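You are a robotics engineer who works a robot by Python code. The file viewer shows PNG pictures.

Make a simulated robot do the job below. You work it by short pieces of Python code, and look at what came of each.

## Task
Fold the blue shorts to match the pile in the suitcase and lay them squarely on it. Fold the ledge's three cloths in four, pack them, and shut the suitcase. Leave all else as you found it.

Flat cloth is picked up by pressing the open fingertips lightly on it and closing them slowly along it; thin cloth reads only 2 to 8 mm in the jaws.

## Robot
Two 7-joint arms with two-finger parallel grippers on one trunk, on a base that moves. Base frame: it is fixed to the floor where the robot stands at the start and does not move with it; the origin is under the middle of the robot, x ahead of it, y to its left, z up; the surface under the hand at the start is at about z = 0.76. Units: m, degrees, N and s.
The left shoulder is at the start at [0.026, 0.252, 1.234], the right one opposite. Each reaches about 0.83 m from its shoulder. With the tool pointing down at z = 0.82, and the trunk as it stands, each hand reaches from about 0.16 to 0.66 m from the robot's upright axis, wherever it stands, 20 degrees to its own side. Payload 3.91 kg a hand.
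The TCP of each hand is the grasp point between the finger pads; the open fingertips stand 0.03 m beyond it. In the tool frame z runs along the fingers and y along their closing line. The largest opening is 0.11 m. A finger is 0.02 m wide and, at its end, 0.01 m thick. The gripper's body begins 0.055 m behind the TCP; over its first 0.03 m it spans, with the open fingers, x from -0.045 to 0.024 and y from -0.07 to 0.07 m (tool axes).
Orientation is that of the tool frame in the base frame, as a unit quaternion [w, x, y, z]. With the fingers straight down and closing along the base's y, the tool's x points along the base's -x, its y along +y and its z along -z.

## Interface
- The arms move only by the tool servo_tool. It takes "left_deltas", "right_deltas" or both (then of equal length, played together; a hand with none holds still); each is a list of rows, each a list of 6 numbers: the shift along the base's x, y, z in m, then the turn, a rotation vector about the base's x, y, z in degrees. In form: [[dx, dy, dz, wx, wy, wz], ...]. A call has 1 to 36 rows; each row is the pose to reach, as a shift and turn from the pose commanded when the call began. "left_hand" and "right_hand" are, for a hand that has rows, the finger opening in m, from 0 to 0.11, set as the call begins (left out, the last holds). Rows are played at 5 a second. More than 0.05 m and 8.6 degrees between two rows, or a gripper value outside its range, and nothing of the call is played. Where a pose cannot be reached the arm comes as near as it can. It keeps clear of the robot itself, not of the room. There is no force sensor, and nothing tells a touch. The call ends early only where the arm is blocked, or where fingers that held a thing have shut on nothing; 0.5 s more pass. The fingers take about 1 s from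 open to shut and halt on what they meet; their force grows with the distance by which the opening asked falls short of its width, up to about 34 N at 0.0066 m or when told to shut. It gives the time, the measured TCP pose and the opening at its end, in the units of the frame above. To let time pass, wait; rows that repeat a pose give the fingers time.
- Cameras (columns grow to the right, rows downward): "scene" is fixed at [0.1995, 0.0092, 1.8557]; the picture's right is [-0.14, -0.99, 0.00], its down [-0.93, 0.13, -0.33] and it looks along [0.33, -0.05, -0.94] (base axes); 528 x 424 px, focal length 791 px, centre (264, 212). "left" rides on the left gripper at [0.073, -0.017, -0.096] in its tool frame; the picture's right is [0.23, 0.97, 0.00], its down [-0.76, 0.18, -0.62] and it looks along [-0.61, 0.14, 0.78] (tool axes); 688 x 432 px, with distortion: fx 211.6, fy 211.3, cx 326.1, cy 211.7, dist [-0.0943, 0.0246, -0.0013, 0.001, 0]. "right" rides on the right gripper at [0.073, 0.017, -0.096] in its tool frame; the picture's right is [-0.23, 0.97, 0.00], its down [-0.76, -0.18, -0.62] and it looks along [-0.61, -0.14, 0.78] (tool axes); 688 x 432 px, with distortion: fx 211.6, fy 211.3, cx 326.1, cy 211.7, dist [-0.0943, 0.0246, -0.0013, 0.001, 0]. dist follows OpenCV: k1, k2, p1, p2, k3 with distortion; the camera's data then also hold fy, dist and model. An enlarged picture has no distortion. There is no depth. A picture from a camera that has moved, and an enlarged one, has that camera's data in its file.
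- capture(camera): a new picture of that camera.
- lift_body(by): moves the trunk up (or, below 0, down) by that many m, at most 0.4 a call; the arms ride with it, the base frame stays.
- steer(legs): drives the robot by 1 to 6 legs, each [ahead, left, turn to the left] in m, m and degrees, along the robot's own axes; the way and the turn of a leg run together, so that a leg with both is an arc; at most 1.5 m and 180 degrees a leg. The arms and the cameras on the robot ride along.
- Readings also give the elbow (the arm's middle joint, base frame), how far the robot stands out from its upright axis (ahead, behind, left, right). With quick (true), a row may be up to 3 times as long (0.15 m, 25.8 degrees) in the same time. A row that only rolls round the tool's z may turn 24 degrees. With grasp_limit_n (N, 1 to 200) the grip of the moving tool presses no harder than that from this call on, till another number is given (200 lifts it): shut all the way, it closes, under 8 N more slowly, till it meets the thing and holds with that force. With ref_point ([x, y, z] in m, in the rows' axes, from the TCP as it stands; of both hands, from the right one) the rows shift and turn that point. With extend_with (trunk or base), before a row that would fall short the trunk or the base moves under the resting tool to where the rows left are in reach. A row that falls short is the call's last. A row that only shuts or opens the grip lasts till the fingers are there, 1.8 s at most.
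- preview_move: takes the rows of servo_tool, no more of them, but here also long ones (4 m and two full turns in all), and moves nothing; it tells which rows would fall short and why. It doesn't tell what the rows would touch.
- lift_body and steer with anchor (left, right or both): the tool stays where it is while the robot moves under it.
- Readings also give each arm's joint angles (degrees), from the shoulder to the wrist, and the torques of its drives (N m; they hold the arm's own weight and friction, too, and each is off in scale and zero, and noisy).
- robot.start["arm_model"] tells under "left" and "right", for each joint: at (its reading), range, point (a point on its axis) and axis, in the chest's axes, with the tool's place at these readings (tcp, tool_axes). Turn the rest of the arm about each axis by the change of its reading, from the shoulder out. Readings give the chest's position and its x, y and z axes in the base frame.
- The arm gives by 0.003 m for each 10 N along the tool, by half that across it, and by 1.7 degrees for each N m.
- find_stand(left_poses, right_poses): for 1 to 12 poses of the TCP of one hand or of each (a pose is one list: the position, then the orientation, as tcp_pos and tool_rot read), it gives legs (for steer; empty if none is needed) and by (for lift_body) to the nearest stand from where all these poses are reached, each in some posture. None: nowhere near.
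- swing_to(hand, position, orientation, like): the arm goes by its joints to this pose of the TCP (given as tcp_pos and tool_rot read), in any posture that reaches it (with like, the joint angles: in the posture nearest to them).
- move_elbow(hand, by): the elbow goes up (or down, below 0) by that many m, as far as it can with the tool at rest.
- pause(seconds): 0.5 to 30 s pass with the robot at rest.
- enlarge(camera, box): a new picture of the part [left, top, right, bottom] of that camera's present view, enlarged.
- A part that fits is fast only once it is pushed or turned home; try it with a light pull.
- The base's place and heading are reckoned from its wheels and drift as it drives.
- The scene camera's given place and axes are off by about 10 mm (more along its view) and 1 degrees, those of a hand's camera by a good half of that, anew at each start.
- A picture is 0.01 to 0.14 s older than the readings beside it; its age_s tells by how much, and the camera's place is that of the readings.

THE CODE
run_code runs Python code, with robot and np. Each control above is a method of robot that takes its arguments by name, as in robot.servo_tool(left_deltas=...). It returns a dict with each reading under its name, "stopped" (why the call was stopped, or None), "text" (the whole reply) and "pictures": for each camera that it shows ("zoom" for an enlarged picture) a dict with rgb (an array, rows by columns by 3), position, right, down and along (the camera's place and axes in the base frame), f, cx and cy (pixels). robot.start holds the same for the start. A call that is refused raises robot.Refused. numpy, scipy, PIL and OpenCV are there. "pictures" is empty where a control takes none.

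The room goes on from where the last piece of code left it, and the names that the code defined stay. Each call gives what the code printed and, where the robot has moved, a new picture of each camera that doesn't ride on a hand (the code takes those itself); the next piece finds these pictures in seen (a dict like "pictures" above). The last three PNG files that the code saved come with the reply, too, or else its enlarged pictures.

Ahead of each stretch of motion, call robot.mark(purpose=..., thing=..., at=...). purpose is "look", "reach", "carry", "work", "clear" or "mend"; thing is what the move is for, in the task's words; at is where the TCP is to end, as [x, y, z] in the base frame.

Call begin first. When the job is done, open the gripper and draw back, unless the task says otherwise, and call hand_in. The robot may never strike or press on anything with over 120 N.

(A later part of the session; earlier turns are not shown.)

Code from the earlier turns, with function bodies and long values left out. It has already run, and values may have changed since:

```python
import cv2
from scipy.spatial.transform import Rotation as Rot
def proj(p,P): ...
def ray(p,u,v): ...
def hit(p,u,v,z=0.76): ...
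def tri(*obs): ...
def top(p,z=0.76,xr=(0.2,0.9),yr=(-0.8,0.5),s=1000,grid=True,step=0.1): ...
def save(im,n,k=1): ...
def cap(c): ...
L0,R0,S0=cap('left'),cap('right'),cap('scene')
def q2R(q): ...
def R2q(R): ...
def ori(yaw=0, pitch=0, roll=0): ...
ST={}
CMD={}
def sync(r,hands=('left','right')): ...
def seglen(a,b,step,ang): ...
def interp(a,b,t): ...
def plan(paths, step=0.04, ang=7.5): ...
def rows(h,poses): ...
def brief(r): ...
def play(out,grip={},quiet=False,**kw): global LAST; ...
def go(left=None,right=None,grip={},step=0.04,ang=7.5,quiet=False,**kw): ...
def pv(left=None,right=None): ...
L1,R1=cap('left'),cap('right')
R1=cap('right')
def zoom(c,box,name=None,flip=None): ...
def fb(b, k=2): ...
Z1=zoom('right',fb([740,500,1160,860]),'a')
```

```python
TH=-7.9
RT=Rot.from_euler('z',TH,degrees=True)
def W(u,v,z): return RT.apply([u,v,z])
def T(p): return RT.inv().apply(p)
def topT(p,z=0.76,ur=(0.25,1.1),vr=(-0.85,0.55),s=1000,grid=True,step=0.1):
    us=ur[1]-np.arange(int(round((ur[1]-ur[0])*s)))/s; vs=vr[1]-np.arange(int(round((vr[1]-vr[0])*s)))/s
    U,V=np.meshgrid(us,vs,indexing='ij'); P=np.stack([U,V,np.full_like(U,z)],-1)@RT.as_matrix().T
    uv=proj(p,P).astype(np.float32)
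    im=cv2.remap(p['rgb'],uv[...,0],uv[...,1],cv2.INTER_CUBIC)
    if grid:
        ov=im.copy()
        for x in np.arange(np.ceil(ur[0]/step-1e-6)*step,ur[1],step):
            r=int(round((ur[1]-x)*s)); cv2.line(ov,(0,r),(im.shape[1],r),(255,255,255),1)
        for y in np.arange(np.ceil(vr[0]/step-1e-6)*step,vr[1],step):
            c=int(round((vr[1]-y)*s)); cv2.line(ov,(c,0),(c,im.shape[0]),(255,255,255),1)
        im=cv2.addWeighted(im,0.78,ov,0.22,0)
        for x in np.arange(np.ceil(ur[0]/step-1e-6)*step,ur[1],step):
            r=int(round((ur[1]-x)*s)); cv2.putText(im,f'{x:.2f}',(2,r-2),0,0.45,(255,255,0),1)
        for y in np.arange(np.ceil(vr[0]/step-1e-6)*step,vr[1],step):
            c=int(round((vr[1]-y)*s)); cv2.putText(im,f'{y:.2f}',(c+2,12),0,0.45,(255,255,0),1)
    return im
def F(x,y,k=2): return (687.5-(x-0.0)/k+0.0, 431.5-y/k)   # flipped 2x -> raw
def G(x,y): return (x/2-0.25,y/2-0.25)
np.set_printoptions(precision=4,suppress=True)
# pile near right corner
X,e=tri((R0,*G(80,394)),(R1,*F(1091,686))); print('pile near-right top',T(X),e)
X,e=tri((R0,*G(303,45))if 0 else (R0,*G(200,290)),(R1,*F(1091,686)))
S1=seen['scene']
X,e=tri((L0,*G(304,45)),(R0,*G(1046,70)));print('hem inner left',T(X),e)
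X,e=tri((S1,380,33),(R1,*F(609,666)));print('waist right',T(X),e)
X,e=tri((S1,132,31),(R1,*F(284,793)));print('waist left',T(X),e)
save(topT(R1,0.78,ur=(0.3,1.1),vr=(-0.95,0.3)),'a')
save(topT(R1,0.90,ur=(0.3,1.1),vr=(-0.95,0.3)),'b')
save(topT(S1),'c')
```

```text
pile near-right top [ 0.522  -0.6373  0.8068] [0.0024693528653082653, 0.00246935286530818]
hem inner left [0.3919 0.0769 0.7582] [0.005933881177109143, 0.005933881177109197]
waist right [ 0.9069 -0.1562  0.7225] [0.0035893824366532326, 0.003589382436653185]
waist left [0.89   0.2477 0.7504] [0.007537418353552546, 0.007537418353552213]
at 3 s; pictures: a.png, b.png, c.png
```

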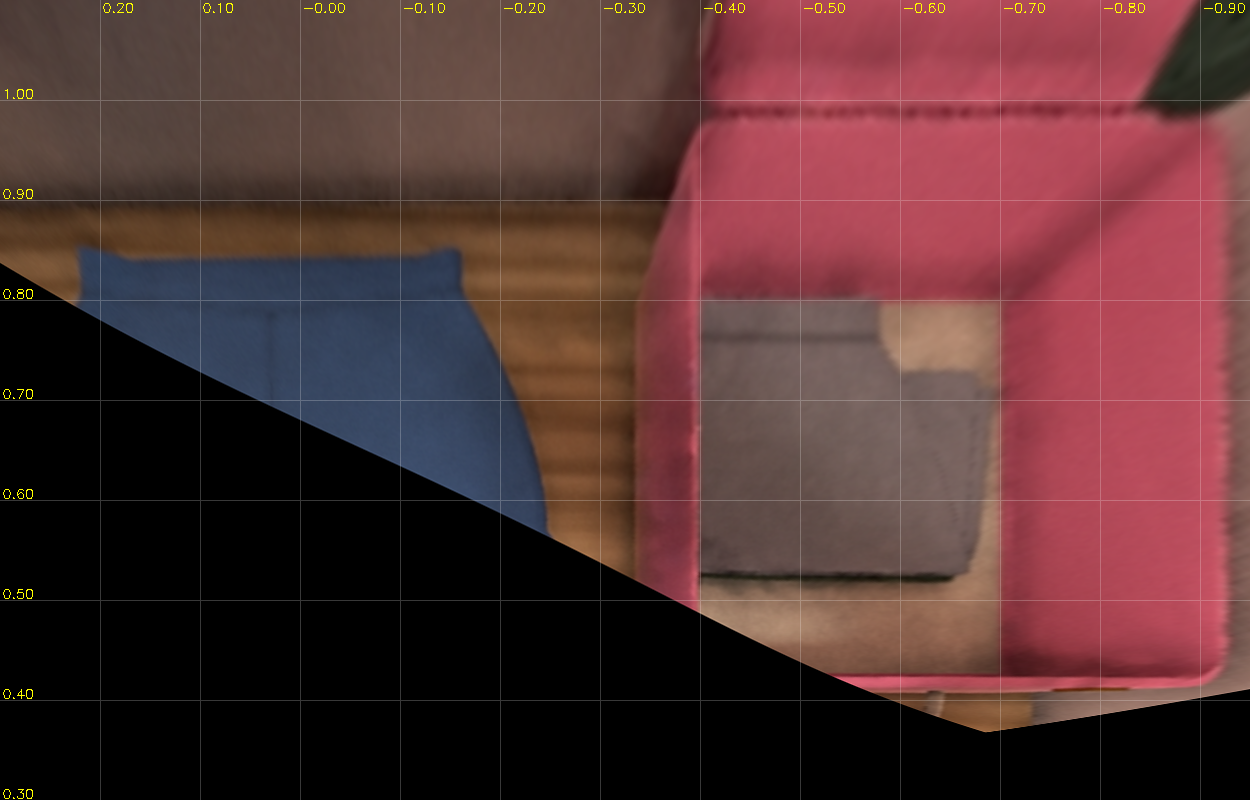

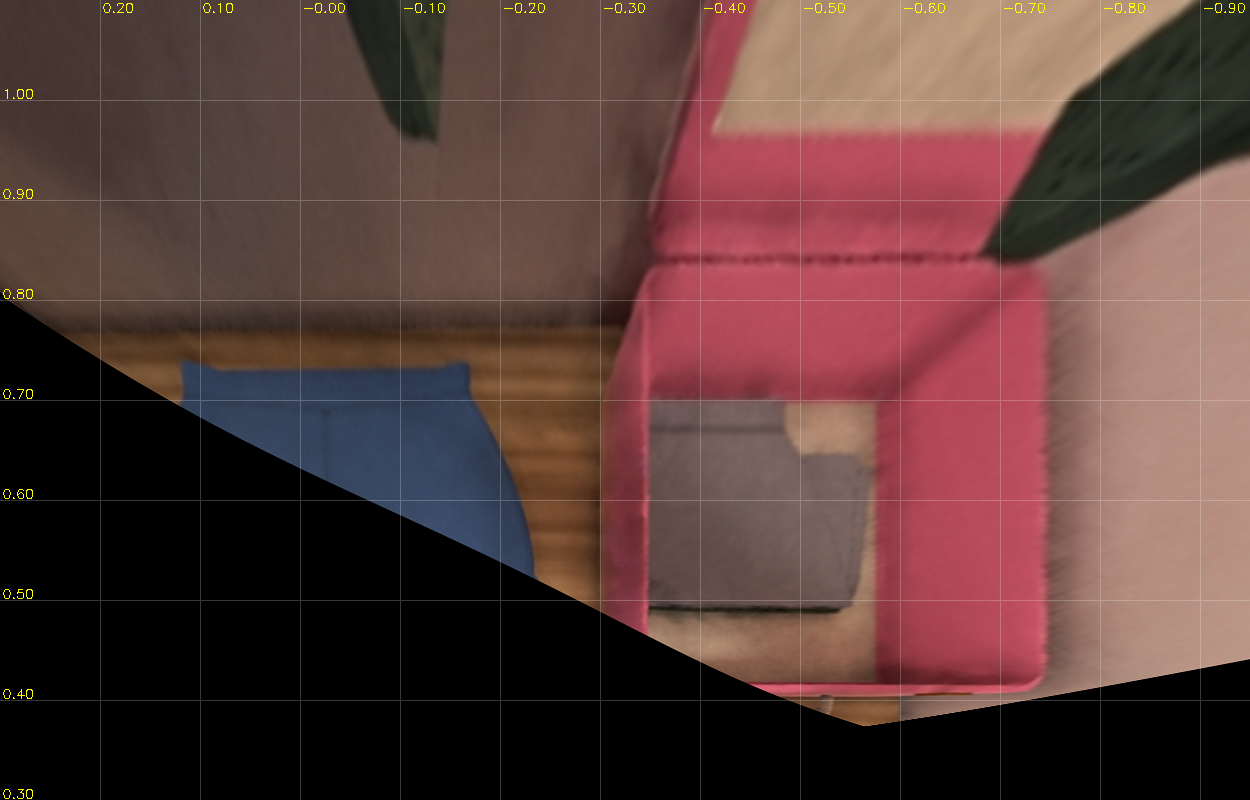

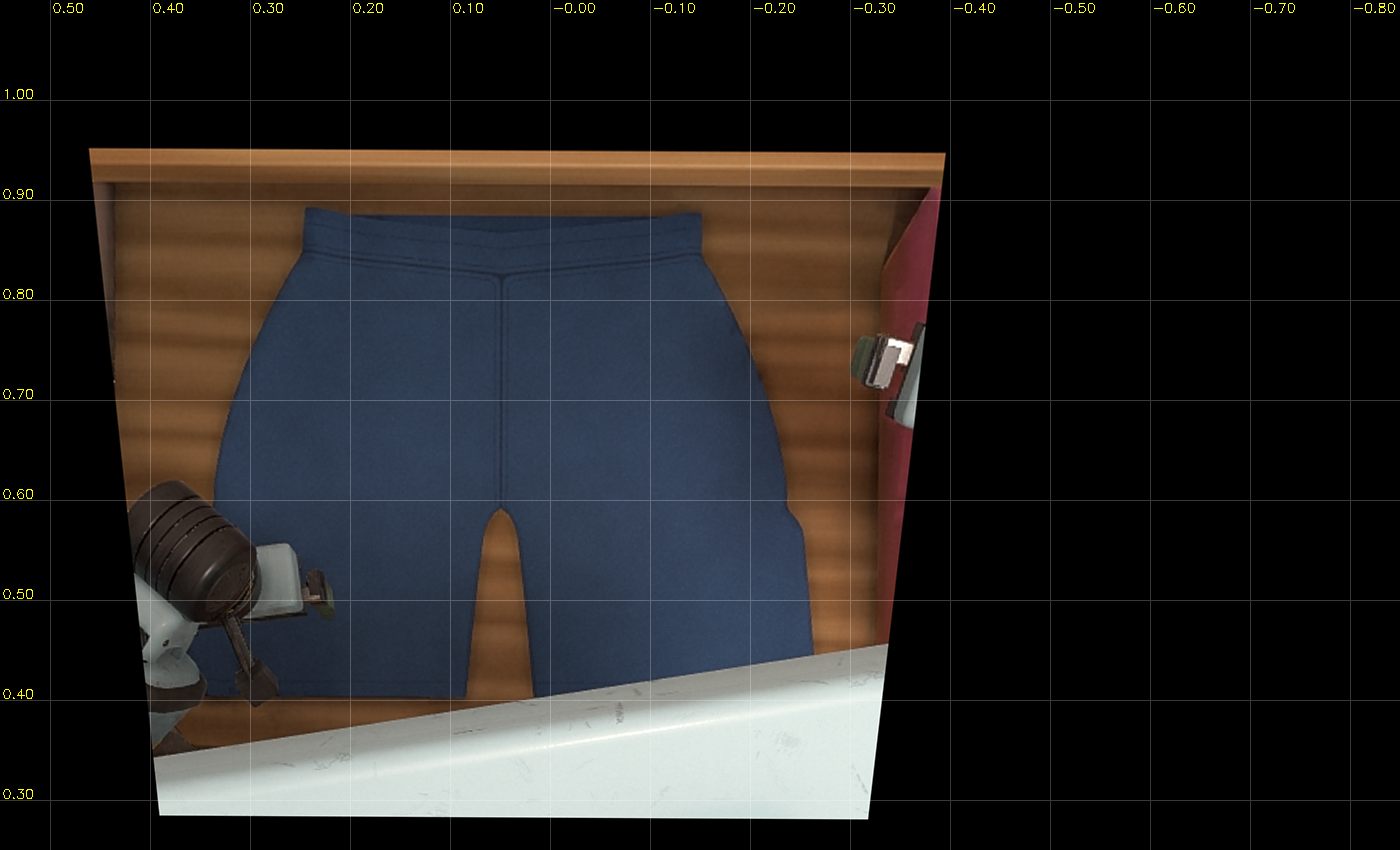

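```python
def uz(obs):
    A=[];b=[]
    for p,u,v in obs:
        o,d=ray(p,u,v);o=T(o);d=T(d); n=np.array([d[2],-d[0]]);n/=np.linalg.norm(n);A.append(n);b.append(n@o[[0,2]])
    return np.linalg.lstsq(np.array(A),np.array(b),rcond=None)[0]
print('ledge bottom front',uz([(S1,264,18),(R1,*F(600,489)),(R1,*F(200,604))]))
print('ledge top front',uz([(S1,264,9),(R1,*F(600,465)),(R1,*F(200,570))]))
ub,zb=uz([(S1,264,9),(R1,*F(600,465)),(R1,*F(200,570))])
print('right end',T(hit(R1,*F(752,422),zb)),T(hit(R1,*F(662,368),zb)))
print('back',T(hit(R1,*F(10,505),zb)))
save(topT(R1,zb+0.02,ur=(0.6,1.1),vr=(-0.5,0.4),s=1400),'a')
save(S1['rgb'][:60],'b',2)
# rim
print('rim',uz([(R0,*G(60,278)),(R1,*F(1250,775))]))
def vz(obs):
    A=[];b=[]
    for p,u,v in obs:
        o,d=ray(p,u,v);o=T(o);d=T(d); n=np.array([d[2],-d[1]]);n/=np.linalg.norm(n);A.append(n);b.append(n@o[[1,2]])
    return np.linalg.lstsq(np.array(A),np.array(b),rcond=None)[0]
print('left rim',vz([(R0,*G(290,420)),(R1,*F(830,700))]))
AM=robot.start['arm_model']
def fk(h,q,chest=None):
    m=AM[h]; dq=np.radians(np.array(q)-np.array(m['at']))
    Rm=np.eye(3);t=np.zeros(3);pts=[];ax=[]
    for i in range(7):
        p=np.array(m['point'][i]);a=np.array(m['axis'][i]);a=a/np.linalg.norm(a)
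        pts.append(Rm@p+t);ax.append(Rm@a)
        Ri=Rot.from_rotvec(a*dq[i]).as_matrix()
        t=Rm@(p-Ri@p)+t;Rm=Rm@Ri
    tcp=Rm@np.array(m['tcp'])+t; Rt=Rm@np.array(m['tool_axes']).T
    if chest is None: chest=(np.array(ST['chest position']),np.array(ST['chest axes']).T)
    c,C=chest
    return C@tcp+c,Rot.from_matrix(C@Rt),np.array(pts)@C.T+c,np.array(ax)@C.T
for h in('left','right'):
    p,R,pts,ax=fk(h,ST[h+'_joint angles']);print(p,R2q(R),pts[3],ST[h+'_tcp_pos'],ST[h+'_elbow'])
```

```text
ledge bottom front [0.6718 1.1309]
ledge top front [0.6696 1.1508]
right end [ 0.6723 -0.3259  1.1508] [ 0.9335 -0.326   1.1508]
back [0.9316 0.278  1.1508]
rim [0.4071 0.9687]
left rim [-0.3367  0.9176]
[0.4671 0.1917 0.9227] [0.020135844626161446, -0.0006470235173405292, 0.9997944168689397, -0.0022919684674969137] [0.2473 0.4019 1.0322] [0.4672, 0.1918, 0.9226] [0.247, 0.4019, 1.032]
[ 0.4593 -0.2999  1.2188] [0.25236881699750274, 0.16643331103645806, 0.9522416213237822, -0.042963098158501994] [ 0.2288 -0.5159  1.2663] [0.4595, -0.3, 1.2192] [0.2291, -0.516, 1.266]
at 3 s; pictures: a.png, b.png
```

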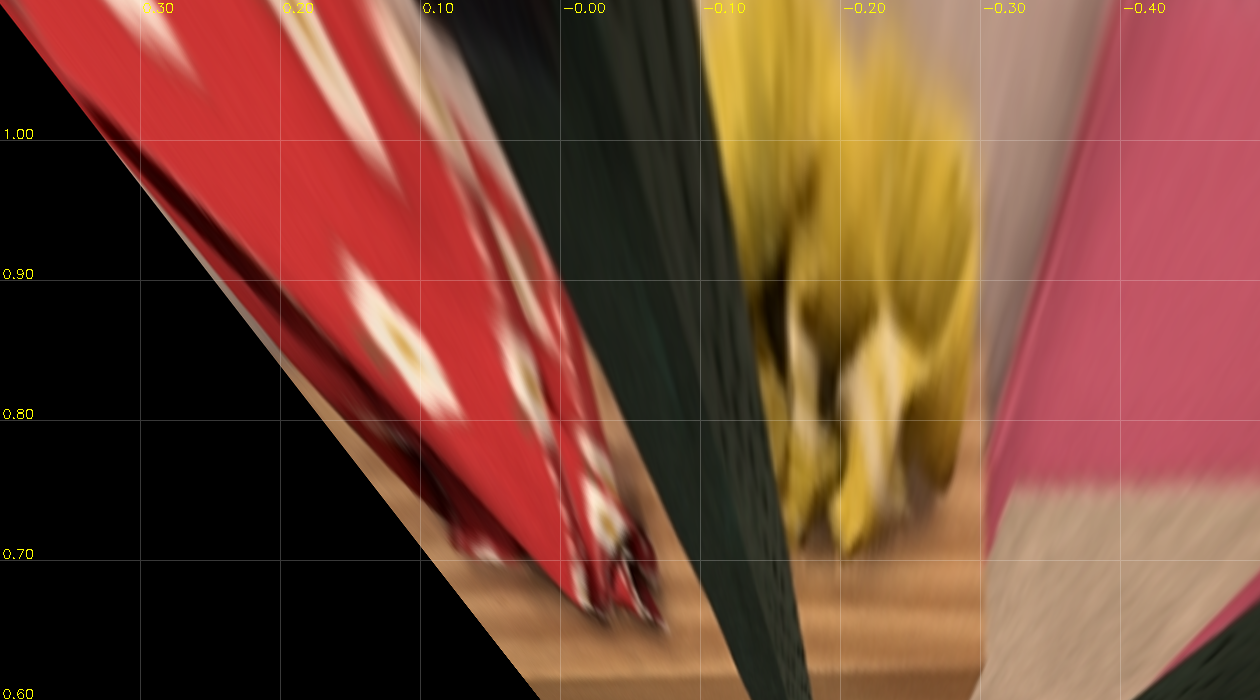

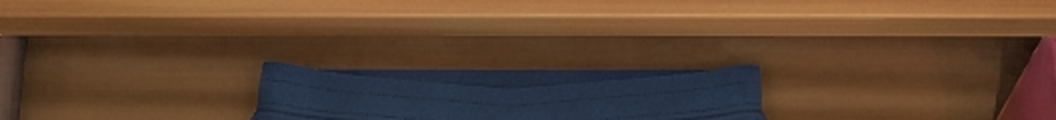

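```python
def O(yaw=0,pitch=0,roll=0): return ori(yaw+TH,pitch,roll)
def pose(p,R): return [float(x) for x in p]+R2q(R)
def fs(l=None,r=None):
    a={}
    if l: a['left_poses']=[pose(p,R) for p,R in l]
    if r: a['right_poses']=[pose(p,R) for p,R in r]
    x=robot.find_stand(**a); print(x['text']); return x
for pit in (0,20,35):
    print(pit)
    fs(l=[(W(0.42,0.33,0.79),O(0,0)),(W(0.42,-0.24,0.79),O(0,0))],r=[(W(0.84,0.22,0.79),O(0,pit)),(W(0.84,-0.13,0.79),O(0,pit))])
    fs(r=[(W(0.42,0.33,0.79),O(0,0)),(W(0.42,-0.24,0.79),O(0,0))],l=[(W(0.84,0.22,0.79),O(0,pit)),(W(0.84,-0.13,0.79),O(0,pit))])
pv(left=[(W(0.80,0.22,0.79),O(0,35))])
pv(left=[(W(0.84,0.22,0.79),O(0,45))])
```

```text
0
legs: None
by: None
legs: None
by: None
20
legs: None
by: None
legs: None
by: None
35
legs: None
by: None
legs: None
by: None
left hand would fall short: row 1 (row 1: the arm is stretched; short by 0.14 m and 12.0 degrees; the last pose is in reach with the trunk moved by -0.25 m; with extend_with the robot looks for a place from which the rows are in reach)
left hand would fall short: row 1 (row 1: the arm is stretched; short by 0.166 m and 16.0 degrees; the last pose is in reach with the trunk moved by -0.3 m; with extend_with the robot looks for a place from which the rows are in reach)
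at 3 s; pictures: scene
```

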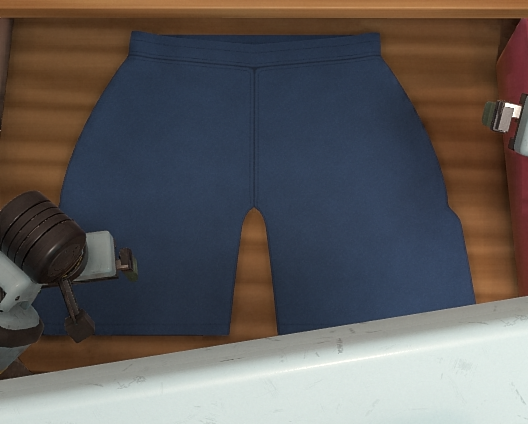

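```python
import re
def pvq(h,p,R):
    r=robot.preview_move(**{h+'_deltas':rows(h,[(np.array(p),R)])}); return r['text']
R_=ori(0,45)
for zw in (0.95,):
    last=None
    for xw in np.arange(0.56,0.92,0.02):
        p=np.array([xw,0.252,zw])+R_.apply([0,0,0.19])
        t=pvq('left',p,R_); m=re.search(r'trunk moved by (-?[\d.]+)',t)
        print(round(xw,2), 'ok' if 'every row' in t else (m.group(1) if m else t[40:220]))
```

```text
0.56 ok
0.58 ok
0.6 ok
0.62 -0.1
0.64 -0.15
0.66 -0.15
0.68 -0.1
0.7 -0.15
0.72 -0.2
0.74 -0.3
0.76 -0.4
0.78 -0.3
0.8 -0.3
0.82 -0.15
0.84 -0.15
0.86 -0.15
0.88 -0.3
0.9 -0.3
at 3 s; pictures: scene
```

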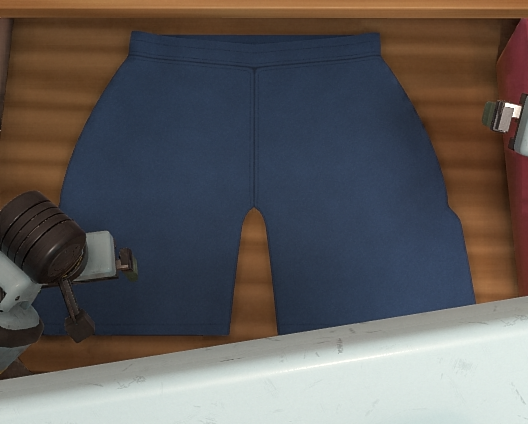

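```python
for xw in (0.66,0.72,0.76,0.78,0.82,0.88):
    p=np.array([xw,0.252,0.95])+R_.apply([0,0,0.19])
    print(xw,pvq('left',p,R_))
    fs(l=[(p,R_)])
```

```text
0.66 left hand would fall short: row 1 (row 1: the arm is stretched; short by 0.065 m and 8.0 degrees; the last pose is in reach with the trunk moved by -0.15 m; with extend_with the robot looks for a place from which the rows are in reach)
legs: [[0.075, 0.0, 0.0]]
by: -0.2
0.72 left hand would fall short: row 1 (row 1: the arm is stretched; short by 0.133 m and 13.0 degrees; the last pose is in reach with the trunk moved by -0.2 m; with extend_with the robot looks for a place from which the rows are in reach)
legs: [[0.15, 0.0, 0.0]]
by: -0.2
0.76 left hand would fall short: row 1 (row 1: the arm is stretched; short by 0.179 m and 17.0 degrees; the last pose is in reach with the trunk moved by -0.4 m; with extend_with the robot looks for a place from which the rows are in reach)
legs: [[0.225, 0.0, 0.0]]
by: -0.1
0.78 left hand would fall short: row 1 (row 1: the arm is stretched; short by 0.202 m and 18.0 degrees; no clear posture reaches the last pose from here; it does with the base 0.1 m ahead and 0.0 to the left and the trunk moved by -0.3; with extend_with the robot looks for a place from which the rows are in reach)
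legs: [[0.225, 0.0, 0.0]]
by: -0.1
0.82 left hand would fall short: row 1 (row 1: the arm is stretched; short by 0.246 m and 20.0 degrees; no clear posture reaches the last pose from here; it does with the base 0.2 m ahead and 0.0 to the left and the trunk moved by -0.15; with extend_with the robot looks for a place from which the rows are in reach)
legs: [[0.3, 0.0, 0.0]]
by: -0.1
0.88 left hand would fall short: row 1 (row 1: the arm is stretched; short by 0.311 m and 23.0 degrees; no clear posture reaches the last pose from here; it does with the base 0.2 m ahead and 0.0 to the left and the trunk moved by -0.3; with extend_with the robot looks for a place from which the rows are in reach)
legs: [[0.375, 0.0, 0.0]]
by: -0.1
at 3 s; pictures: scene
```

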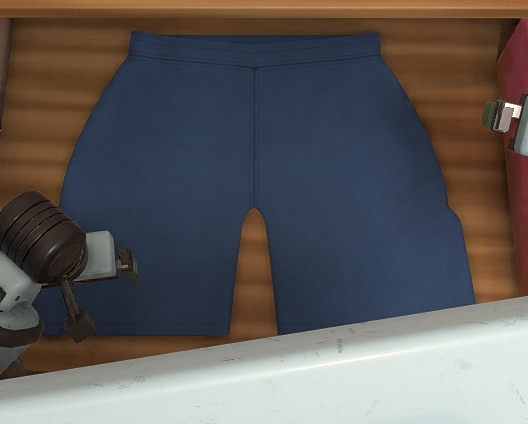

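```python
def _rot(a,t):
    K=np.array([[0,-a[2],a[1]],[a[2],0,-a[0]],[-a[1],a[0],0]]); return np.eye(3)+np.sin(t)*K+(1-np.cos(t))*K@K
MD={h:dict(at=np.array(AM[h]['at']),P=np.array(AM[h]['point']),A=np.array(AM[h]['axis'])/np.linalg.norm(AM[h]['axis'],axis=1)[:,None],tcp=np.array(AM[h]['tcp']),TA=Rot.from_matrix(np.array(AM[h]['tool_axes']).T).as_matrix(),rg=np.array(AM[h]['range'])) for h in AM}
def chest_now(): return (np.array(ST['chest position']),Rot.from_matrix(np.array(ST['chest axes']).T).as_matrix())
def fk(h,q,chest=None):
    m=MD[h]; dq=np.radians(np.array(q)-m['at']); Rm=np.eye(3);t=np.zeros(3);pts=np.zeros((7,3));ax=np.zeros((7,3))
    for i in range(7):
        p=m['P'][i];a=m['A'][i];pts[i]=Rm@p+t;ax[i]=Rm@a;Ri=_rot(a,dq[i]);t=Rm@(p-Ri@p)+t;Rm=Rm@Ri
    c,C=chest if chest is not None else chest_now()
    return C@(Rm@m['tcp']+t)+c,C@Rm@m['TA'],pts@C.T+c,ax@C.T
def ik(h,q,p,R,chest=None,it=40,w=None):
    q=np.array(q,float);Rm=R.as_matrix();rg=MD[h]['rg']
    if chest is None: chest=chest_now()
    for _ in range(it):
        tp,tR,pts,ax=fk(h,q,chest)
        e=np.r_[p-tp,0.25*Rot.from_matrix(Rm@tR.T).as_rotvec()]
        if np.linalg.norm(e)<2e-4: break
        J=np.vstack([np.cross(ax,tp-pts).T,0.25*ax.T]); Wt=np.ones(7) if w is None else np.array(w,float)
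        for k in range(3):
            dq=Wt*(J.T@np.linalg.solve((J*Wt)@J.T+2e-4*np.eye(6),e))
            bad=((q+np.degrees(dq)>rg[:,1]-1)&(dq>0))|((q+np.degrees(dq)<rg[:,0]+1)&(dq<0))
            if not bad.any(): break
            Wt=Wt*np.where(bad,1e-4,1)
        dq=np.degrees(dq); dq*=min(1,12/np.abs(dq).max()); q=np.clip(q+dq,rg[:,0]+1,rg[:,1]-1)
    return q,np.linalg.norm(e)
a=(np.array([0.4377,-0.2288,0.9893]),q2R([0.016,0.022,1.0,-0.006])); b=CMD['right']
q=np.array([73.7,45.4,-61.5,111.7,-109.4,102.5,-118.8])
for t in np.linspace(0,1,21): q,e=ik('right',q,*interp(a,b,t))
print(q,e,fk('right',q)[2][3]); print(ST['right_joint angles'],ST['right_elbow'])
```

```text
[  98.6308   53.219   -54.346   119.161  -109.5618  113.8981 -106.6119] 1.4881032146331504e-06 [ 0.246  -0.504   1.2304]
[110.2, 57.0, -69.0, 119.2, -104.2, 105.9, -104.2] [0.2291, -0.516, 1.266]
at 3 s; pictures: none, as the robot has not moved
```

```python
def ikn(h,q,p,R,chest=None,nit=3):
    # min-norm IK with a push away from joint limits in the null space
    if chest is None: chest=chest_now()
    q,e=ik(h,q,p,R,chest); rg=MD[h]['rg']
    for _ in range(nit):
        m=14.0; g=np.maximum(0,m-(q-rg[:,0]))-np.maximum(0,m-(rg[:,1]-q)); g[3]=min(g[3],0)
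        if np.abs(g).max()<0.5: break
        tp,tR,pts,ax=fk(h,q,chest); J=np.vstack([np.cross(ax,tp-pts).T,0.25*ax.T]); n=np.linalg.svd(J)[2][-1]
        q,e=ik(h,q+n*(n@g)*0.7,p,R,chest)
    return q,e
def body_pts(h,q,chest=None):
    tp,tR,pts,ax=fk(h,q,chest); S,E,Wr=pts[1],pts[3],pts[5]
    P=[];rad=[];nm=[]
    for t in np.linspace(0,1,6): P.append(S+(E-S)*t);rad.append(0.066);nm.append('upper' if t<1 else 'elbow')
    for t in np.linspace(0.2,1,5): P.append(E+(Wr-E)*t);rad.append(0.052);nm.append('fore' if t<1 else 'wrist')
    sy=-1 if h=='left' else 1
    for l,r_,n in [((0,0,-0.225),0.042,'motor'),((0,0,-0.14),0.042,'neck'),((-0.01,0.04,-0.085),0.034,'body'),((-0.01,-0.04,-0.085),0.034,'body'),((0.078,0.017*sy,-0.10),0.022,'cam')]:
        P.append(tp+tR@np.array(l));rad.append(r_);nm.append(n)
    return np.array(P),np.array(rad),nm
BOX={'table':([0.34,-0.77,0.0],[0.93,0.44,0.76]),'ledge':([0.67,-0.326,1.13],[0.93,0.49,1.152]),
 'wallL':([-2,0.495,0],[2,1,3]),'wallR':([-2,-1.5,0],[2,-0.765,3]),'back':([0.93,-2,0],[2,2,3]),
 'caseF':([0.403,-0.725,0.7],[0.42,-0.33,0.925]),'caseL':([0.403,-0.346,0.7],[0.82,-0.33,0.925]),'caseR':([0.403,-0.725,0.7],[0.82,-0.705,0.925]),
 'lid':([0.81,-0.725,0.7],[0.93,-0.33,1.33])}
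RTm=RT.as_matrix()
def clear(h,q,chest=None):
    P,rad,nm=body_pts(h,q,chest); Pt=P@RTm; out=[]
    for k,(lo,hi) in BOX.items():
        d=np.linalg.norm(np.maximum(np.maximum(np.array(lo)-Pt,Pt-np.array(hi)),0),axis=1)-rad; i=d.argmin(); out.append((round(float(d[i]),3),k,nm[i]))
    return sorted(out)
def armarm(ql,qr,chest=None):
    A,ra,na=body_pts('left',ql,chest);B,rb,nb=body_pts('right',qr,chest)
    D=np.linalg.norm(A[:,None]-B[None],axis=2)-ra[:,None]-rb[None]; i,j=np.unravel_index(D.argmin(),D.shape); return round(float(D[i,j]),3),na[i],nb[j]
def chest_at(u,v,head,lift):
    xs=np.interp(-lift,[0,0.1,0.15,0.2,0.3,0.4],[0.007,0.047,0.06,0.072,0.092,0.112]); pit=np.interp(-lift,[0,0.1,0.2,0.4],[13.8,20,24,30])
    Rz=Rot.from_euler('z',head+TH,degrees=True)
    return (W(u,v,0)+Rz.apply([xs,0,1.238+lift]),(Rz*Rot.from_euler('y',pit,degrees=True)).as_matrix())
def sim(out,q0=None,chest=None,every=3,verbose=True):
    q={h:np.array(ST[h+'_joint angles']) if q0 is None else np.array(q0[h]) for h in('left','right')}
    N=len(list(out.values())[0]); worst={h:(9,) for h in q}; wa=(9,); we=0
    for i in range(N):
        s=f'{i:2d}'
        for h in q:
            if h in out:
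                q[h],e=ikn(h,q[h],*out[h][i],chest); we=max(we,e)
                c=clear(h,q[h],chest); worst[h]=min(worst[h],c[0]+(i,))
                s+=f" | {h[0]} tcp{np.round(T(out[h][i][0]),2)} el{np.round(T(fk(h,q[h],chest)[2][3]),2)} j{np.round(q[h]).astype(int)} e={e:.3f} {c[0]}"
        aa=armarm(q['left'],q['right'],chest); wa=min(wa,aa+(i,))
        if verbose and (i%every==0 or i==N-1): print(s,aa[0])
    print('worst',worst,'arms',wa,'ikerr',round(we,4))
    return q
def relchest(h,q,chest):
    p,R,_,_=fk(h,q,chest); return (p,Rot.from_matrix(R))
def planfrom(cur,paths,**k):
    sv=dict(CMD); CMD.update(cur)
    try: return plan(paths,**k)
    finally: CMD.update(sv)
o=plan({'left':[([0.54,0.08,0.97],ori(-20,10)),([0.56,0.02,1.14],ori(-35,20))],'right':[([0.49,-0.31,1.22],ori(-15,32)),([0.55,-0.33,1.22],ori(-10,35))]})
q1=sim(o,every=2)
for ub,vb,hd,lf in [(0.0,-0.10,45,-0.22)]:
    ch0=chest_at(ub,vb,hd,0);ch=chest_at(ub,vb,hd,lf)
    cur={};q2={}
    for h in q1:
        p,R=relchest(h,q1[h],ch0); q=q1[h]
        for l in np.linspace(0,lf,6): q,e=ikn(h,q,p+[0,0,l],R,chest_at(ub,vb,hd,l))
        cur[h]=(p+[0,0,lf],R);q2[h]=q; print(h,T(cur[h][0]),clear(h,q,ch)[:2])
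    o=planfrom(cur,{'left':[(W(0.425,0.33,0.84),O(0,0)),(W(0.425,0.33,0.79),O(0,0))],'right':[(W(0.80,0.18,0.84),O(35,40)),(W(0.835,0.205,0.79),O(35,40))]})
    q3=sim(o,q2,ch)
```

```text
0 | l tcp[0.46 0.23 0.94] el[0.21 0.42 1.05] j[  63   28  -51   98   52 -105   46] e=0.000 (0.01, 'wallL', 'elbow') | r tcp[ 0.5  -0.24  1.22] el[ 0.3  -0.48  1.27] j[ 112   57  -71  118 -105  104 -106] e=0.000 (0.207, 'ledge', 'body') 0.367
 2 | l tcp[0.5  0.18 0.96] el[0.25 0.38 1.07] j[  70   20  -56   90   51 -101   38] e=0.000 (0.048, 'wallL', 'elbow') | r tcp[ 0.52 -0.24  1.22] el[ 0.3  -0.48  1.27] j[ 112   58  -72  116 -106  101 -111] e=0.000 (0.197, 'ledge', 'body') 0.319
 4 | l tcp[0.53 0.14 1.  ] el[0.28 0.35 1.09] j[  76   15  -56   85   52 -101   31] e=0.000 (0.075, 'wallL', 'elbow') | r tcp[ 0.54 -0.24  1.22] el[ 0.3  -0.48  1.27] j[ 111   57  -72  113 -108   98 -116] e=0.000 (0.184, 'ledge', 'body') 0.282
 6 | l tcp[0.54 0.12 1.07] el[0.3  0.34 1.13] j[  83   12  -55   85   56 -102   28] e=0.000 (0.086, 'wallL', 'elbow') | r tcp[ 0.57 -0.25  1.22] el[ 0.3  -0.48  1.27] j[ 110   57  -73  108 -110   94 -121] e=0.000 (0.168, 'ledge', 'body') 0.256
 8 | l tcp[0.55 0.1  1.14] el[0.31 0.33 1.17] j[  90    9  -54   81   60 -102   23] e=0.000 (0.101, 'wallL', 'elbow') | r tcp[ 0.59 -0.25  1.22] el[ 0.3  -0.47  1.26] j[ 110   56  -73  103 -111   91 -126] e=0.000 (0.152, 'ledge', 'body') 0.223
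worst {'left': (0.01, 'wallL', 'elbow', 0), 'right': (0.152, 'ledge', 'body', 8)} arms (0.223, 'body', 'body', 8) ikerr 0.0001
left [0.3819 0.3103 0.921 ] [(0.01, 'wallL', 'elbow'), (0.21, 'table', 'body')]
right [0.6222 0.0557 1.001 ] [(0.045, 'ledge', 'body'), (0.049, 'caseL', 'elbow')]
 0 | l tcp[0.39 0.31 0.91] el[0.08 0.42 0.96] j[ 103   15  -61   95   69 -102   35] e=0.000 (0.013, 'wallL', 'elbow') | r tcp[0.65 0.07 0.98] el[ 0.57 -0.28  1.02] j[ 115   61  -68  114 -112   92 -122] e=0.000 (0.044, 'caseL', 'elbow') 0.222
 3 | l tcp[0.41 0.32 0.87] el[0.1  0.4  0.97] j[ 105   11  -67   82   73 -102   25] e=0.000 (0.027, 'wallL', 'elbow') | r tcp[0.72 0.13 0.91] el[ 0.58 -0.24  0.99] j[ 108   54  -73   96 -122   78 -129] e=0.000 (0.03, 'ledge', 'wrist') 0.229
 6 | l tcp[0.43 0.33 0.84] el[0.13 0.38 0.97] j[ 107    4  -73   67   76 -102   15] e=0.000 (0.052, 'wallL', 'elbow') | r tcp[0.8  0.18 0.84] el[ 0.57 -0.17  0.97] j[ 104   43  -75   70 -125   63 -138] e=0.000 (0.076, 'ledge', 'motor') 0.24
 8 | l tcp[0.43 0.33 0.79] el[0.12 0.38 0.95] j[102   5 -75  66  73 -98  14] e=0.000 (0.053, 'wallL', 'elbow') | r tcp[0.84 0.2  0.79] el[ 0.56 -0.12  0.95] j[ 101   33  -75   50 -124   53 -147] e=0.000 (0.034, 'table', 'cam') 0.256
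worst {'left': (0.013, 'wallL', 'elbow', 0), 'right': (0.029, 'ledge', 'wrist', 2)} arms (0.222, 'body', 'body', 0) ikerr 0.0001
at 3 s; pictures: none, as the robot has not moved
```

```python
def leg_to(u,v,head):
    x,y,hd=ST['robot x, y, heading']; tgt=W(u,v,0); d=Rot.from_euler('z',-hd,degrees=True).apply(tgt-[x,y,0])[:2]
    th=np.radians(head+TH-hd)
    if abs(th)>1e-3:
        V=np.array([[np.sin(th),-(1-np.cos(th))],[1-np.cos(th),np.sin(th)]])/th; d=np.linalg.solve(V,d)
    return [float(d[0]),float(d[1]),float(np.degrees(th))]
def baseT():
    x,y,hd=ST['robot x, y, heading']; return np.r_[T([x,y,0])[:2],hd-TH]
def steer(legs,**k):
    r=robot.steer(legs=legs,**k); sync(r); brief(r); print('baseT',baseT()); return r
def lift(by,**k):
    r=robot.lift_body(by=by,**k); sync(r); brief(r); print(r['chest axes'],r['stands out']); return r
robot.mark(purpose='reach',thing='blue shorts',at=[float(x) for x in W(0.425,0.33,0.79)])
lg=leg_to(0.0,-0.145,baseT()[2]); print(lg)
r=steer([lg])
S2=cap('scene');L2=cap('left');R2=cap('right')
save(S2['rgb'],'a',2); save(R2['rgb'][::-1,::-1],'b',2)
```

```text
[-0.017426612809770675, -0.14408558021888396, -1.665334536937735e-16]
t=4.7 stop=None base=[-0.0186, -0.1436, -0.1] trunk=[-0.486, 0.028] chest=[-0.01, -0.1429, 1.2378]
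  left: tcp=[0.4503, 0.0489, 0.923] q=[0.021, -0.001, 1.0, -0.003] w=0.11 elbow=[0.23, 0.258, 1.033] j=[57.7, 30.5, -47.2, 101.1, 51.3, -106.8, 48.8] tq=[12.15, 2.25, 4.35, 4.56, 0.17, 0.09, -0.15]
  right: tcp=[0.4429, -0.4421, 1.2197] q=[0.253, 0.165, 0.952, -0.043] w=0.11 elbow=[0.212, -0.6601, 1.2661] j=[110.2, 57.0, -68.9, 119.2, -104.3, 105.9, -104.2] tq=[10.44, -3.66, 5.5, -1.53, -0.94, 0.06, 0.15]
baseT [ 0.0013 -0.1448  7.8   ]
at 5 s; pictures: scene, a.png, b.png
```

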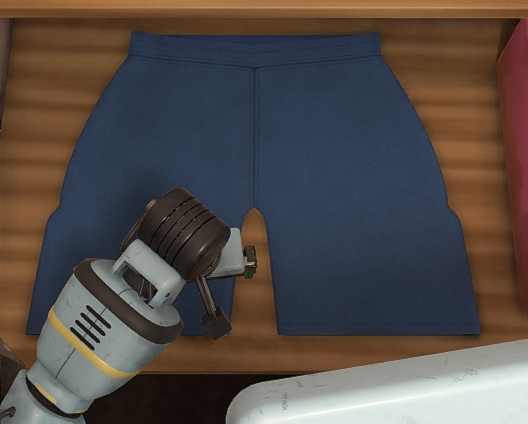

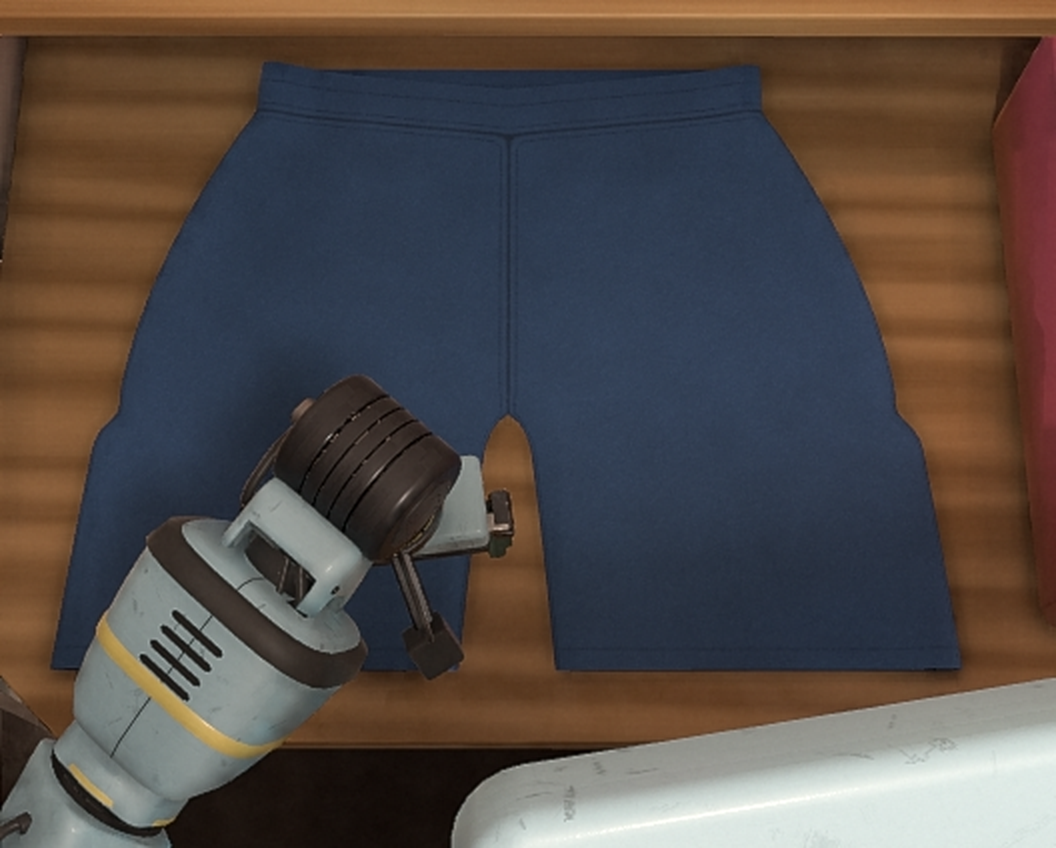

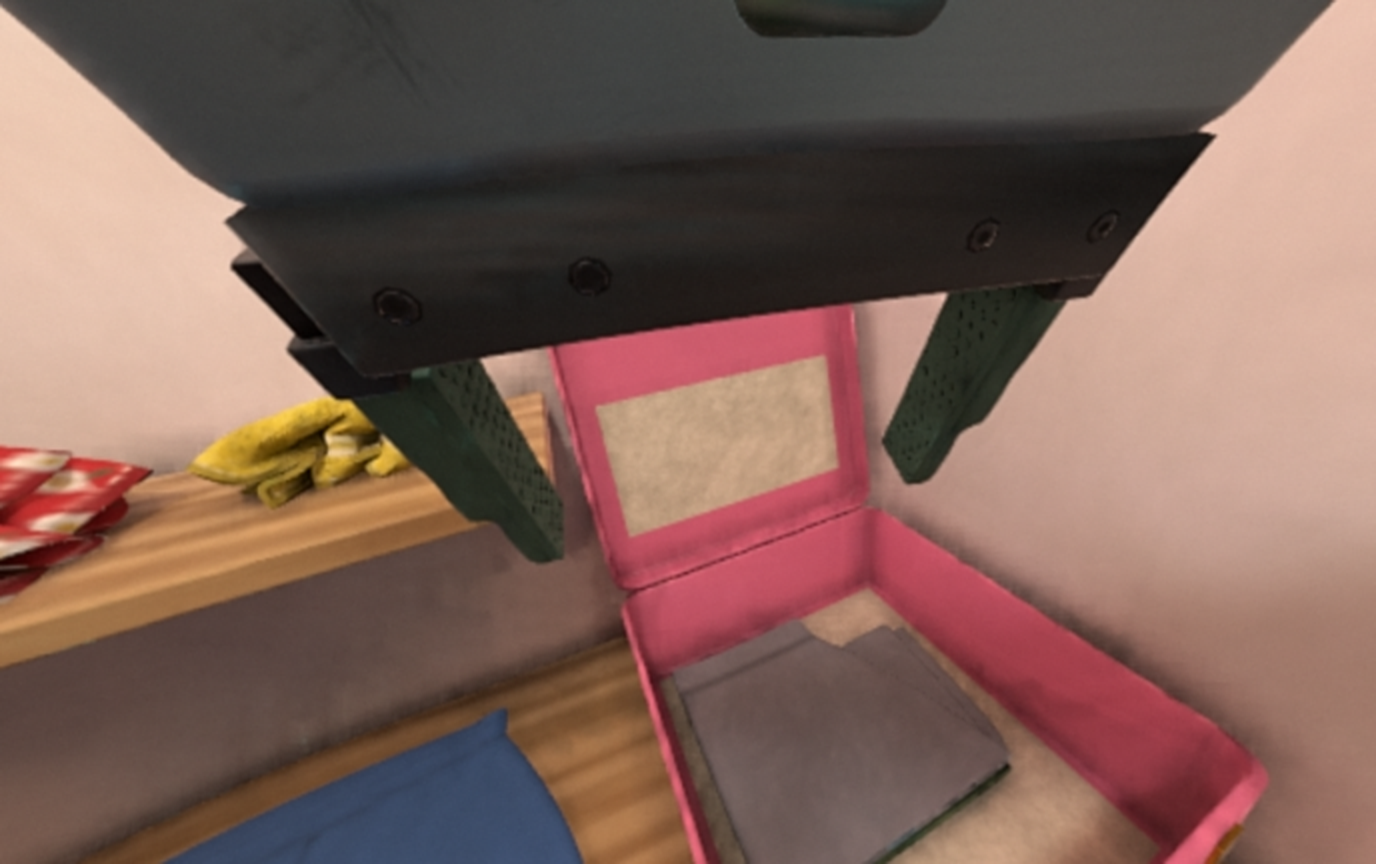

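```python
for nm,a,b in [('pile near-right',(1091,686),(1008,755)),('waist right',(878,581),(799,621)),('hem right',(976,584),(904,628)),('liner BL',(731,500),(630,537)),('liner TL',(709,378),(597,405)),('liner TR',(900,338),(827,355)),('floor BR',(933,553),(869,588)),('rim FR',(1347,682),(1270,779)),('rim BL',(733,560),(626,603)),('ledge BR',(662,368),(543,394)),('blue waist',(609,666),(506,709))]:
    X,e=tri((R1,*F(*a)),(R2,*F(*b))); print(nm,T(X),round(e[0],4))
Z=zoom('right',fb([600,540,1080,864]),'a')
z=zoom('scene',[0,330,300,424]); im=np.clip((z['rgb']/255.)**0.5*330,0,255).astype(np.uint8); save(im,'b',1.5)
save(topT(R2,0.80,ur=(0.4,0.9),vr=(-0.8,-0.25),s=1500,step=0.05),'c')
```

```text
pile near-right [ 0.523  -0.6459  0.7989] 0.0011
waist right [ 0.7748 -0.559   0.8052] 0.0001
hem right [ 0.6909 -0.6684  0.8089] 0.0002
liner BL [ 0.8606 -0.3722  0.9684] 0.0015
liner TL [ 0.8859 -0.3723  1.1359] 0.0005
liner TR [ 0.8893 -0.695   1.135 ] 0.0002
floor BR [ 0.7943 -0.6983  0.7839] 0.0008
rim FR [ 0.4091 -0.7149  0.905 ] 0.0001
rim BL [ 0.8098 -0.3453  0.9133] 0.0008
ledge BR [ 0.8987 -0.3175  1.1583] 0.0001
blue waist [ 0.866  -0.1568  0.7611] 0.0007
at 5 s; pictures: a.png, b.png, c.png
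```

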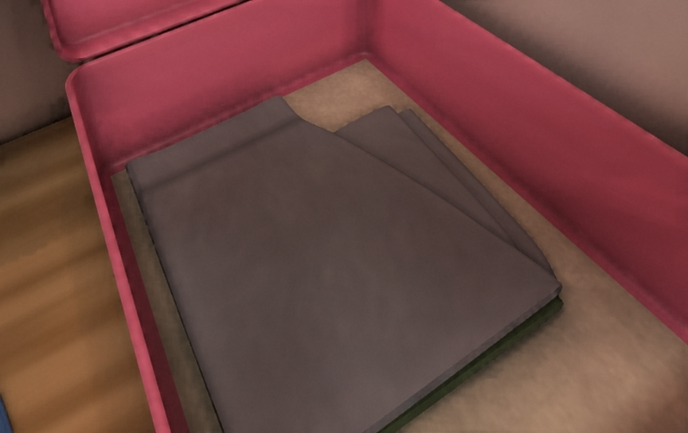

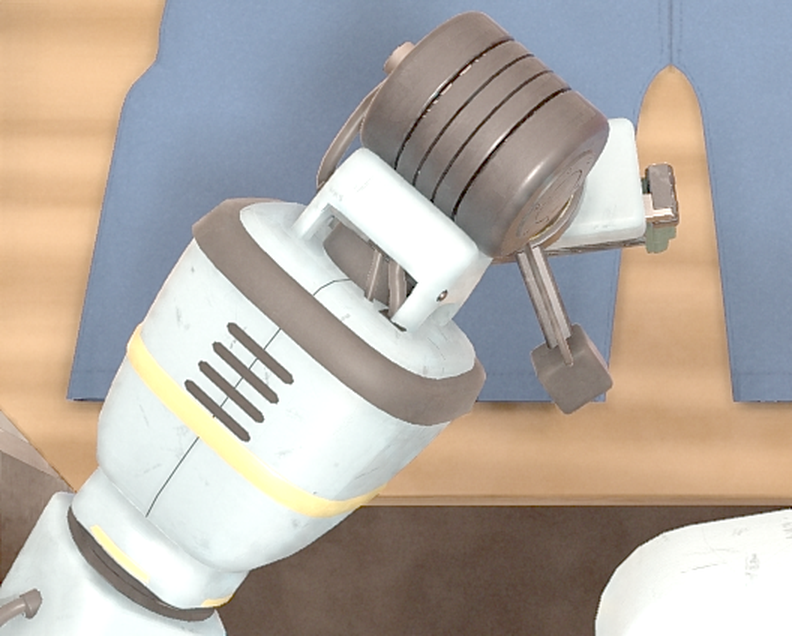

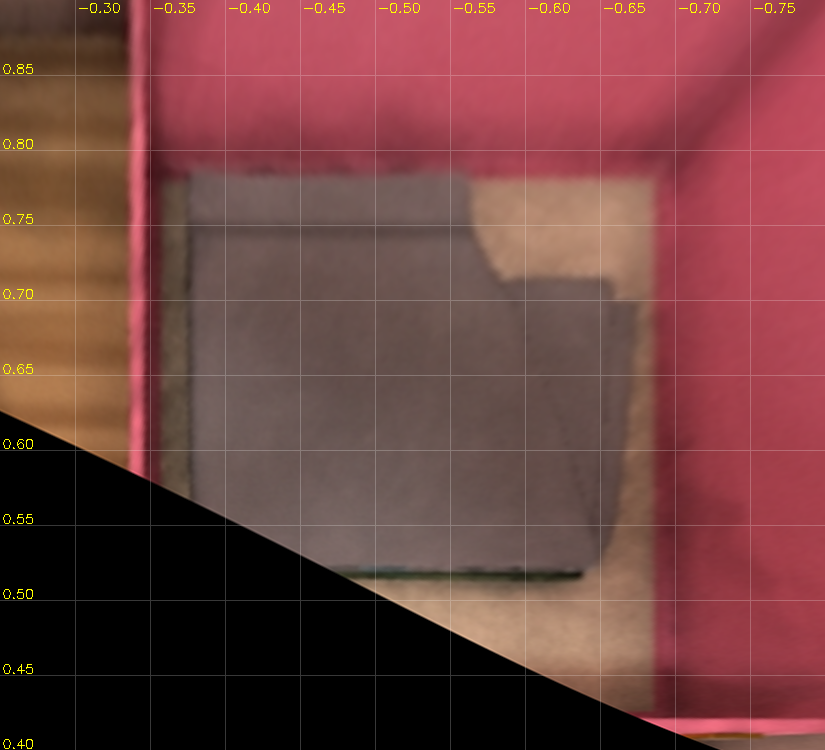

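```python
BOX['caseF'][1][2]=BOX['caseL'][1][2]=BOX['caseR'][1][2]=0.918
BOX['ledge']=([0.665,-0.326,1.13],[0.93,0.49,1.158]); BOX['back']=([0.905,-2,0],[2,2,3])
def tip(u,v,z,R): return (W(u,v,z)-R.apply([0,0,0.03]),R)
bx=np.array([*ST['robot x, y, heading'][:2],0])
o=plan({'left':[(bx+[0.54,0.06,1.00],ori(-20,8)),(bx+[0.57,-0.01,1.09],ori(-35,10))]})
q1=sim(o,every=4)
for ub,vb,hd,lf,sh in [(0.04,-0.145,45,-0.16,0.22)]:
    ch0=chest_at(ub,vb,hd,0);ch=chest_at(ub,vb,hd,lf)
    cur={};q2={}
    for h in q1:
        p,R=relchest(h,q1[h],ch0); q=q1[h]
        for l in np.linspace(0,lf,6): q,e=ikn(h,q,p+[0,0,l],R,chest_at(ub,vb,hd,l))
        cur[h]=(p+[0,0,lf],R);q2[h]=q; print(h,T(cur[h][0]),clear(h,q,ch)[:2])
    vc=0.04
    o=planfrom(cur,{'left':[tip(0.42,0.30,0.88,O(0,5)),tip(0.42,0.33,0.82,O(0,0)),tip(0.42,0.33,0.76,O(0,0)),tip(0.42,0.27,0.88,O(0,0)),tip(0.42,vc+0.11,0.97,O(0,0,-15))],
       'right':[tip(0.64,0.05,0.90,O(30,40)),tip(0.82,0.19,0.82,O(30,40)),tip(0.845,0.215,0.766,O(30,40)),tip(0.845,0.19,0.83,O(30,47)),tip(0.845,vc+0.11,0.88,O(30,55))]})
    q3=sim(o,q2,ch,every=4)
    ch2=chest_at(ub,vb-sh,hd,lf); cur={h:relchest(h,q3[h],ch2) for h in q3}
    o=planfrom(cur,{'left':[tip(0.42,-0.19,0.88,O(0,0,-15)),tip(0.42,-0.25,0.78,O(0,0,-15))],'right':[tip(0.845,-0.11,0.83,O(25,45)),tip(0.845,-0.135,0.78,O(20,40))]})
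    q4=sim(o,q3,ch2,every=3)
```

```text
0 | l tcp[0.46 0.09 0.94] el[0.22 0.28 1.05] j[  63   28  -51   98   53 -106   48] e=0.000 (0.152, 'wallL', 'elbow') 0.365
 4 | l tcp[ 0.53 -0.01  1.  ] el[0.29 0.2  1.11] j[  79   13  -60   82   56 -101   36] e=0.000 (0.104, 'ledge', 'body') 0.259
 7 | l tcp[ 0.57 -0.08  1.09] el[0.32 0.14 1.18] j[  92    1  -60   65   62 -101   20] e=0.000 (0.052, 'ledge', 'body') 0.192
worst {'left': (0.052, 'ledge', 'body', 7), 'right': (9,)} arms (0.192, 'wrist', 'body', 7) ikerr 0.0001
left [0.4498 0.2492 0.9309] [(0.096, 'wallL', 'elbow'), (0.196, 'ledge', 'wrist')]
right [ 0.5771 -0.0321  1.0604] [(0.007, 'ledge', 'elbow'), (0.111, 'caseF', 'upper')]
 0 | l tcp[0.44 0.26 0.93] el[0.13 0.34 1.02] j[ 101    9  -65   82   70 -103   29] e=0.000 (0.089, 'wallL', 'elbow') | r tcp[ 0.59 -0.02  1.03] el[ 0.6  -0.34  1.11] j[ 125   63  -78  130 -103  101  -98] e=0.000 (0.005, 'ledge', 'elbow') 0.187
 4 | l tcp[0.42 0.3  0.91] el[0.11 0.36 1.02] j[ 101   15  -68   81   75 -102   17] e=0.000 (0.069, 'wallL', 'elbow') | r tcp[0.62 0.04 0.92] el[ 0.61 -0.32  1.07] j[ 111   59  -89  126 -130   85  -96] e=0.000 (0.021, 'ledge', 'elbow') 0.185
 8 | l tcp[0.42 0.32 0.88] el[0.11 0.36 1.01] j[ 100   14  -71   76   73 -100   13] e=0.000 (0.072, 'wallL', 'elbow') | r tcp[0.73 0.12 0.88] el[ 0.61 -0.25  1.05] j[ 107   47  -91   95 -132   70 -108] e=0.000 (0.035, 'ledge', 'elbow') 0.213
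12 | l tcp[0.42 0.33 0.82] el[0.11 0.35 0.99] j[ 96  13 -73  70  71 -96   9] e=0.000 (0.08, 'wallL', 'elbow') | r tcp[0.82 0.19 0.82] el[ 0.58 -0.14  1.02] j[ 102   28  -90   53 -126   52 -126] e=0.000 (0.06, 'table', 'cam') 0.241
16 | l tcp[0.42 0.29 0.88] el[0.12 0.35 1.01] j[ 101   11  -72   77   75 -102   17] e=0.000 (0.081, 'wallL', 'elbow') | r tcp[0.83 0.19 0.84] el[ 0.59 -0.16  1.02] j[ 103   31  -92   58 -132   51 -121] e=0.000 (0.067, 'ledge', 'elbow') 0.219
20 | l tcp[0.42 0.19 0.98] el[0.15 0.33 1.07] j[ 110    7  -71   81   95 -103   31] e=0.000 (0.095, 'wallL', 'elbow') | r tcp[0.82 0.15 0.89] el[ 0.61 -0.22  1.04] j[ 106   42  -92   76 -142   54 -111] e=0.000 (0.043, 'ledge', 'elbow') 0.189
21 | l tcp[0.42 0.16 1.  ] el[0.16 0.33 1.08] j[ 112    5  -69   81   99 -102   34] e=0.000 (0.103, 'wallL', 'elbow') | r tcp[0.82 0.14 0.9 ] el[ 0.61 -0.24  1.04] j[ 106   45  -92   80 -144   54 -110] e=0.000 (0.039, 'ledge', 'elbow') 0.185
worst {'left': (0.069, 'wallL', 'elbow', 4), 'right': (0.005, 'ledge', 'elbow', 0)} arms (0.179, 'body', 'body', 2) ikerr 0.0002
 0 | l tcp[ 0.42 -0.09  0.98] el[0.16 0.1  1.06] j[ 110    3  -71   84   98 -100   38] e=0.000 (0.193, 'ledge', 'wrist') | r tcp[ 0.82 -0.09  0.89] el[ 0.61 -0.46  1.04] j[ 106   45  -92   79 -142   55 -110] e=0.000 (0.055, 'caseL', 'fore') 0.176
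 3 | l tcp[ 0.42 -0.18  0.91] el[0.19 0.06 1.03] j[104  -5 -77  88  91 -92  47] e=0.000 (0.121, 'caseL', 'body') | r tcp[ 0.83 -0.12  0.85] el[ 0.61 -0.46  1.03] j[ 105   46  -92   78 -135   57 -112] e=0.000 (0.043, 'caseL', 'fore') 0.167
 6 | l tcp[ 0.42 -0.24  0.81] el[0.2  0.02 0.98] j[ 95 -11 -87  86  82 -83  50] e=0.000 (0.037, 'caseL', 'body') | r tcp[ 0.83 -0.14  0.8 ] el[ 0.6  -0.46  1.02] j[ 101   46  -93   75 -133   58 -110] e=0.000 (0.016, 'caseL', 'fore') 0.158
worst {'left': (0.037, 'caseL', 'body', 6), 'right': (0.016, 'caseL', 'fore', 6)} arms (0.158, 'body', 'upper', 6) ikerr 0.0
at 5 s; pictures: none, as the robot has not moved
```

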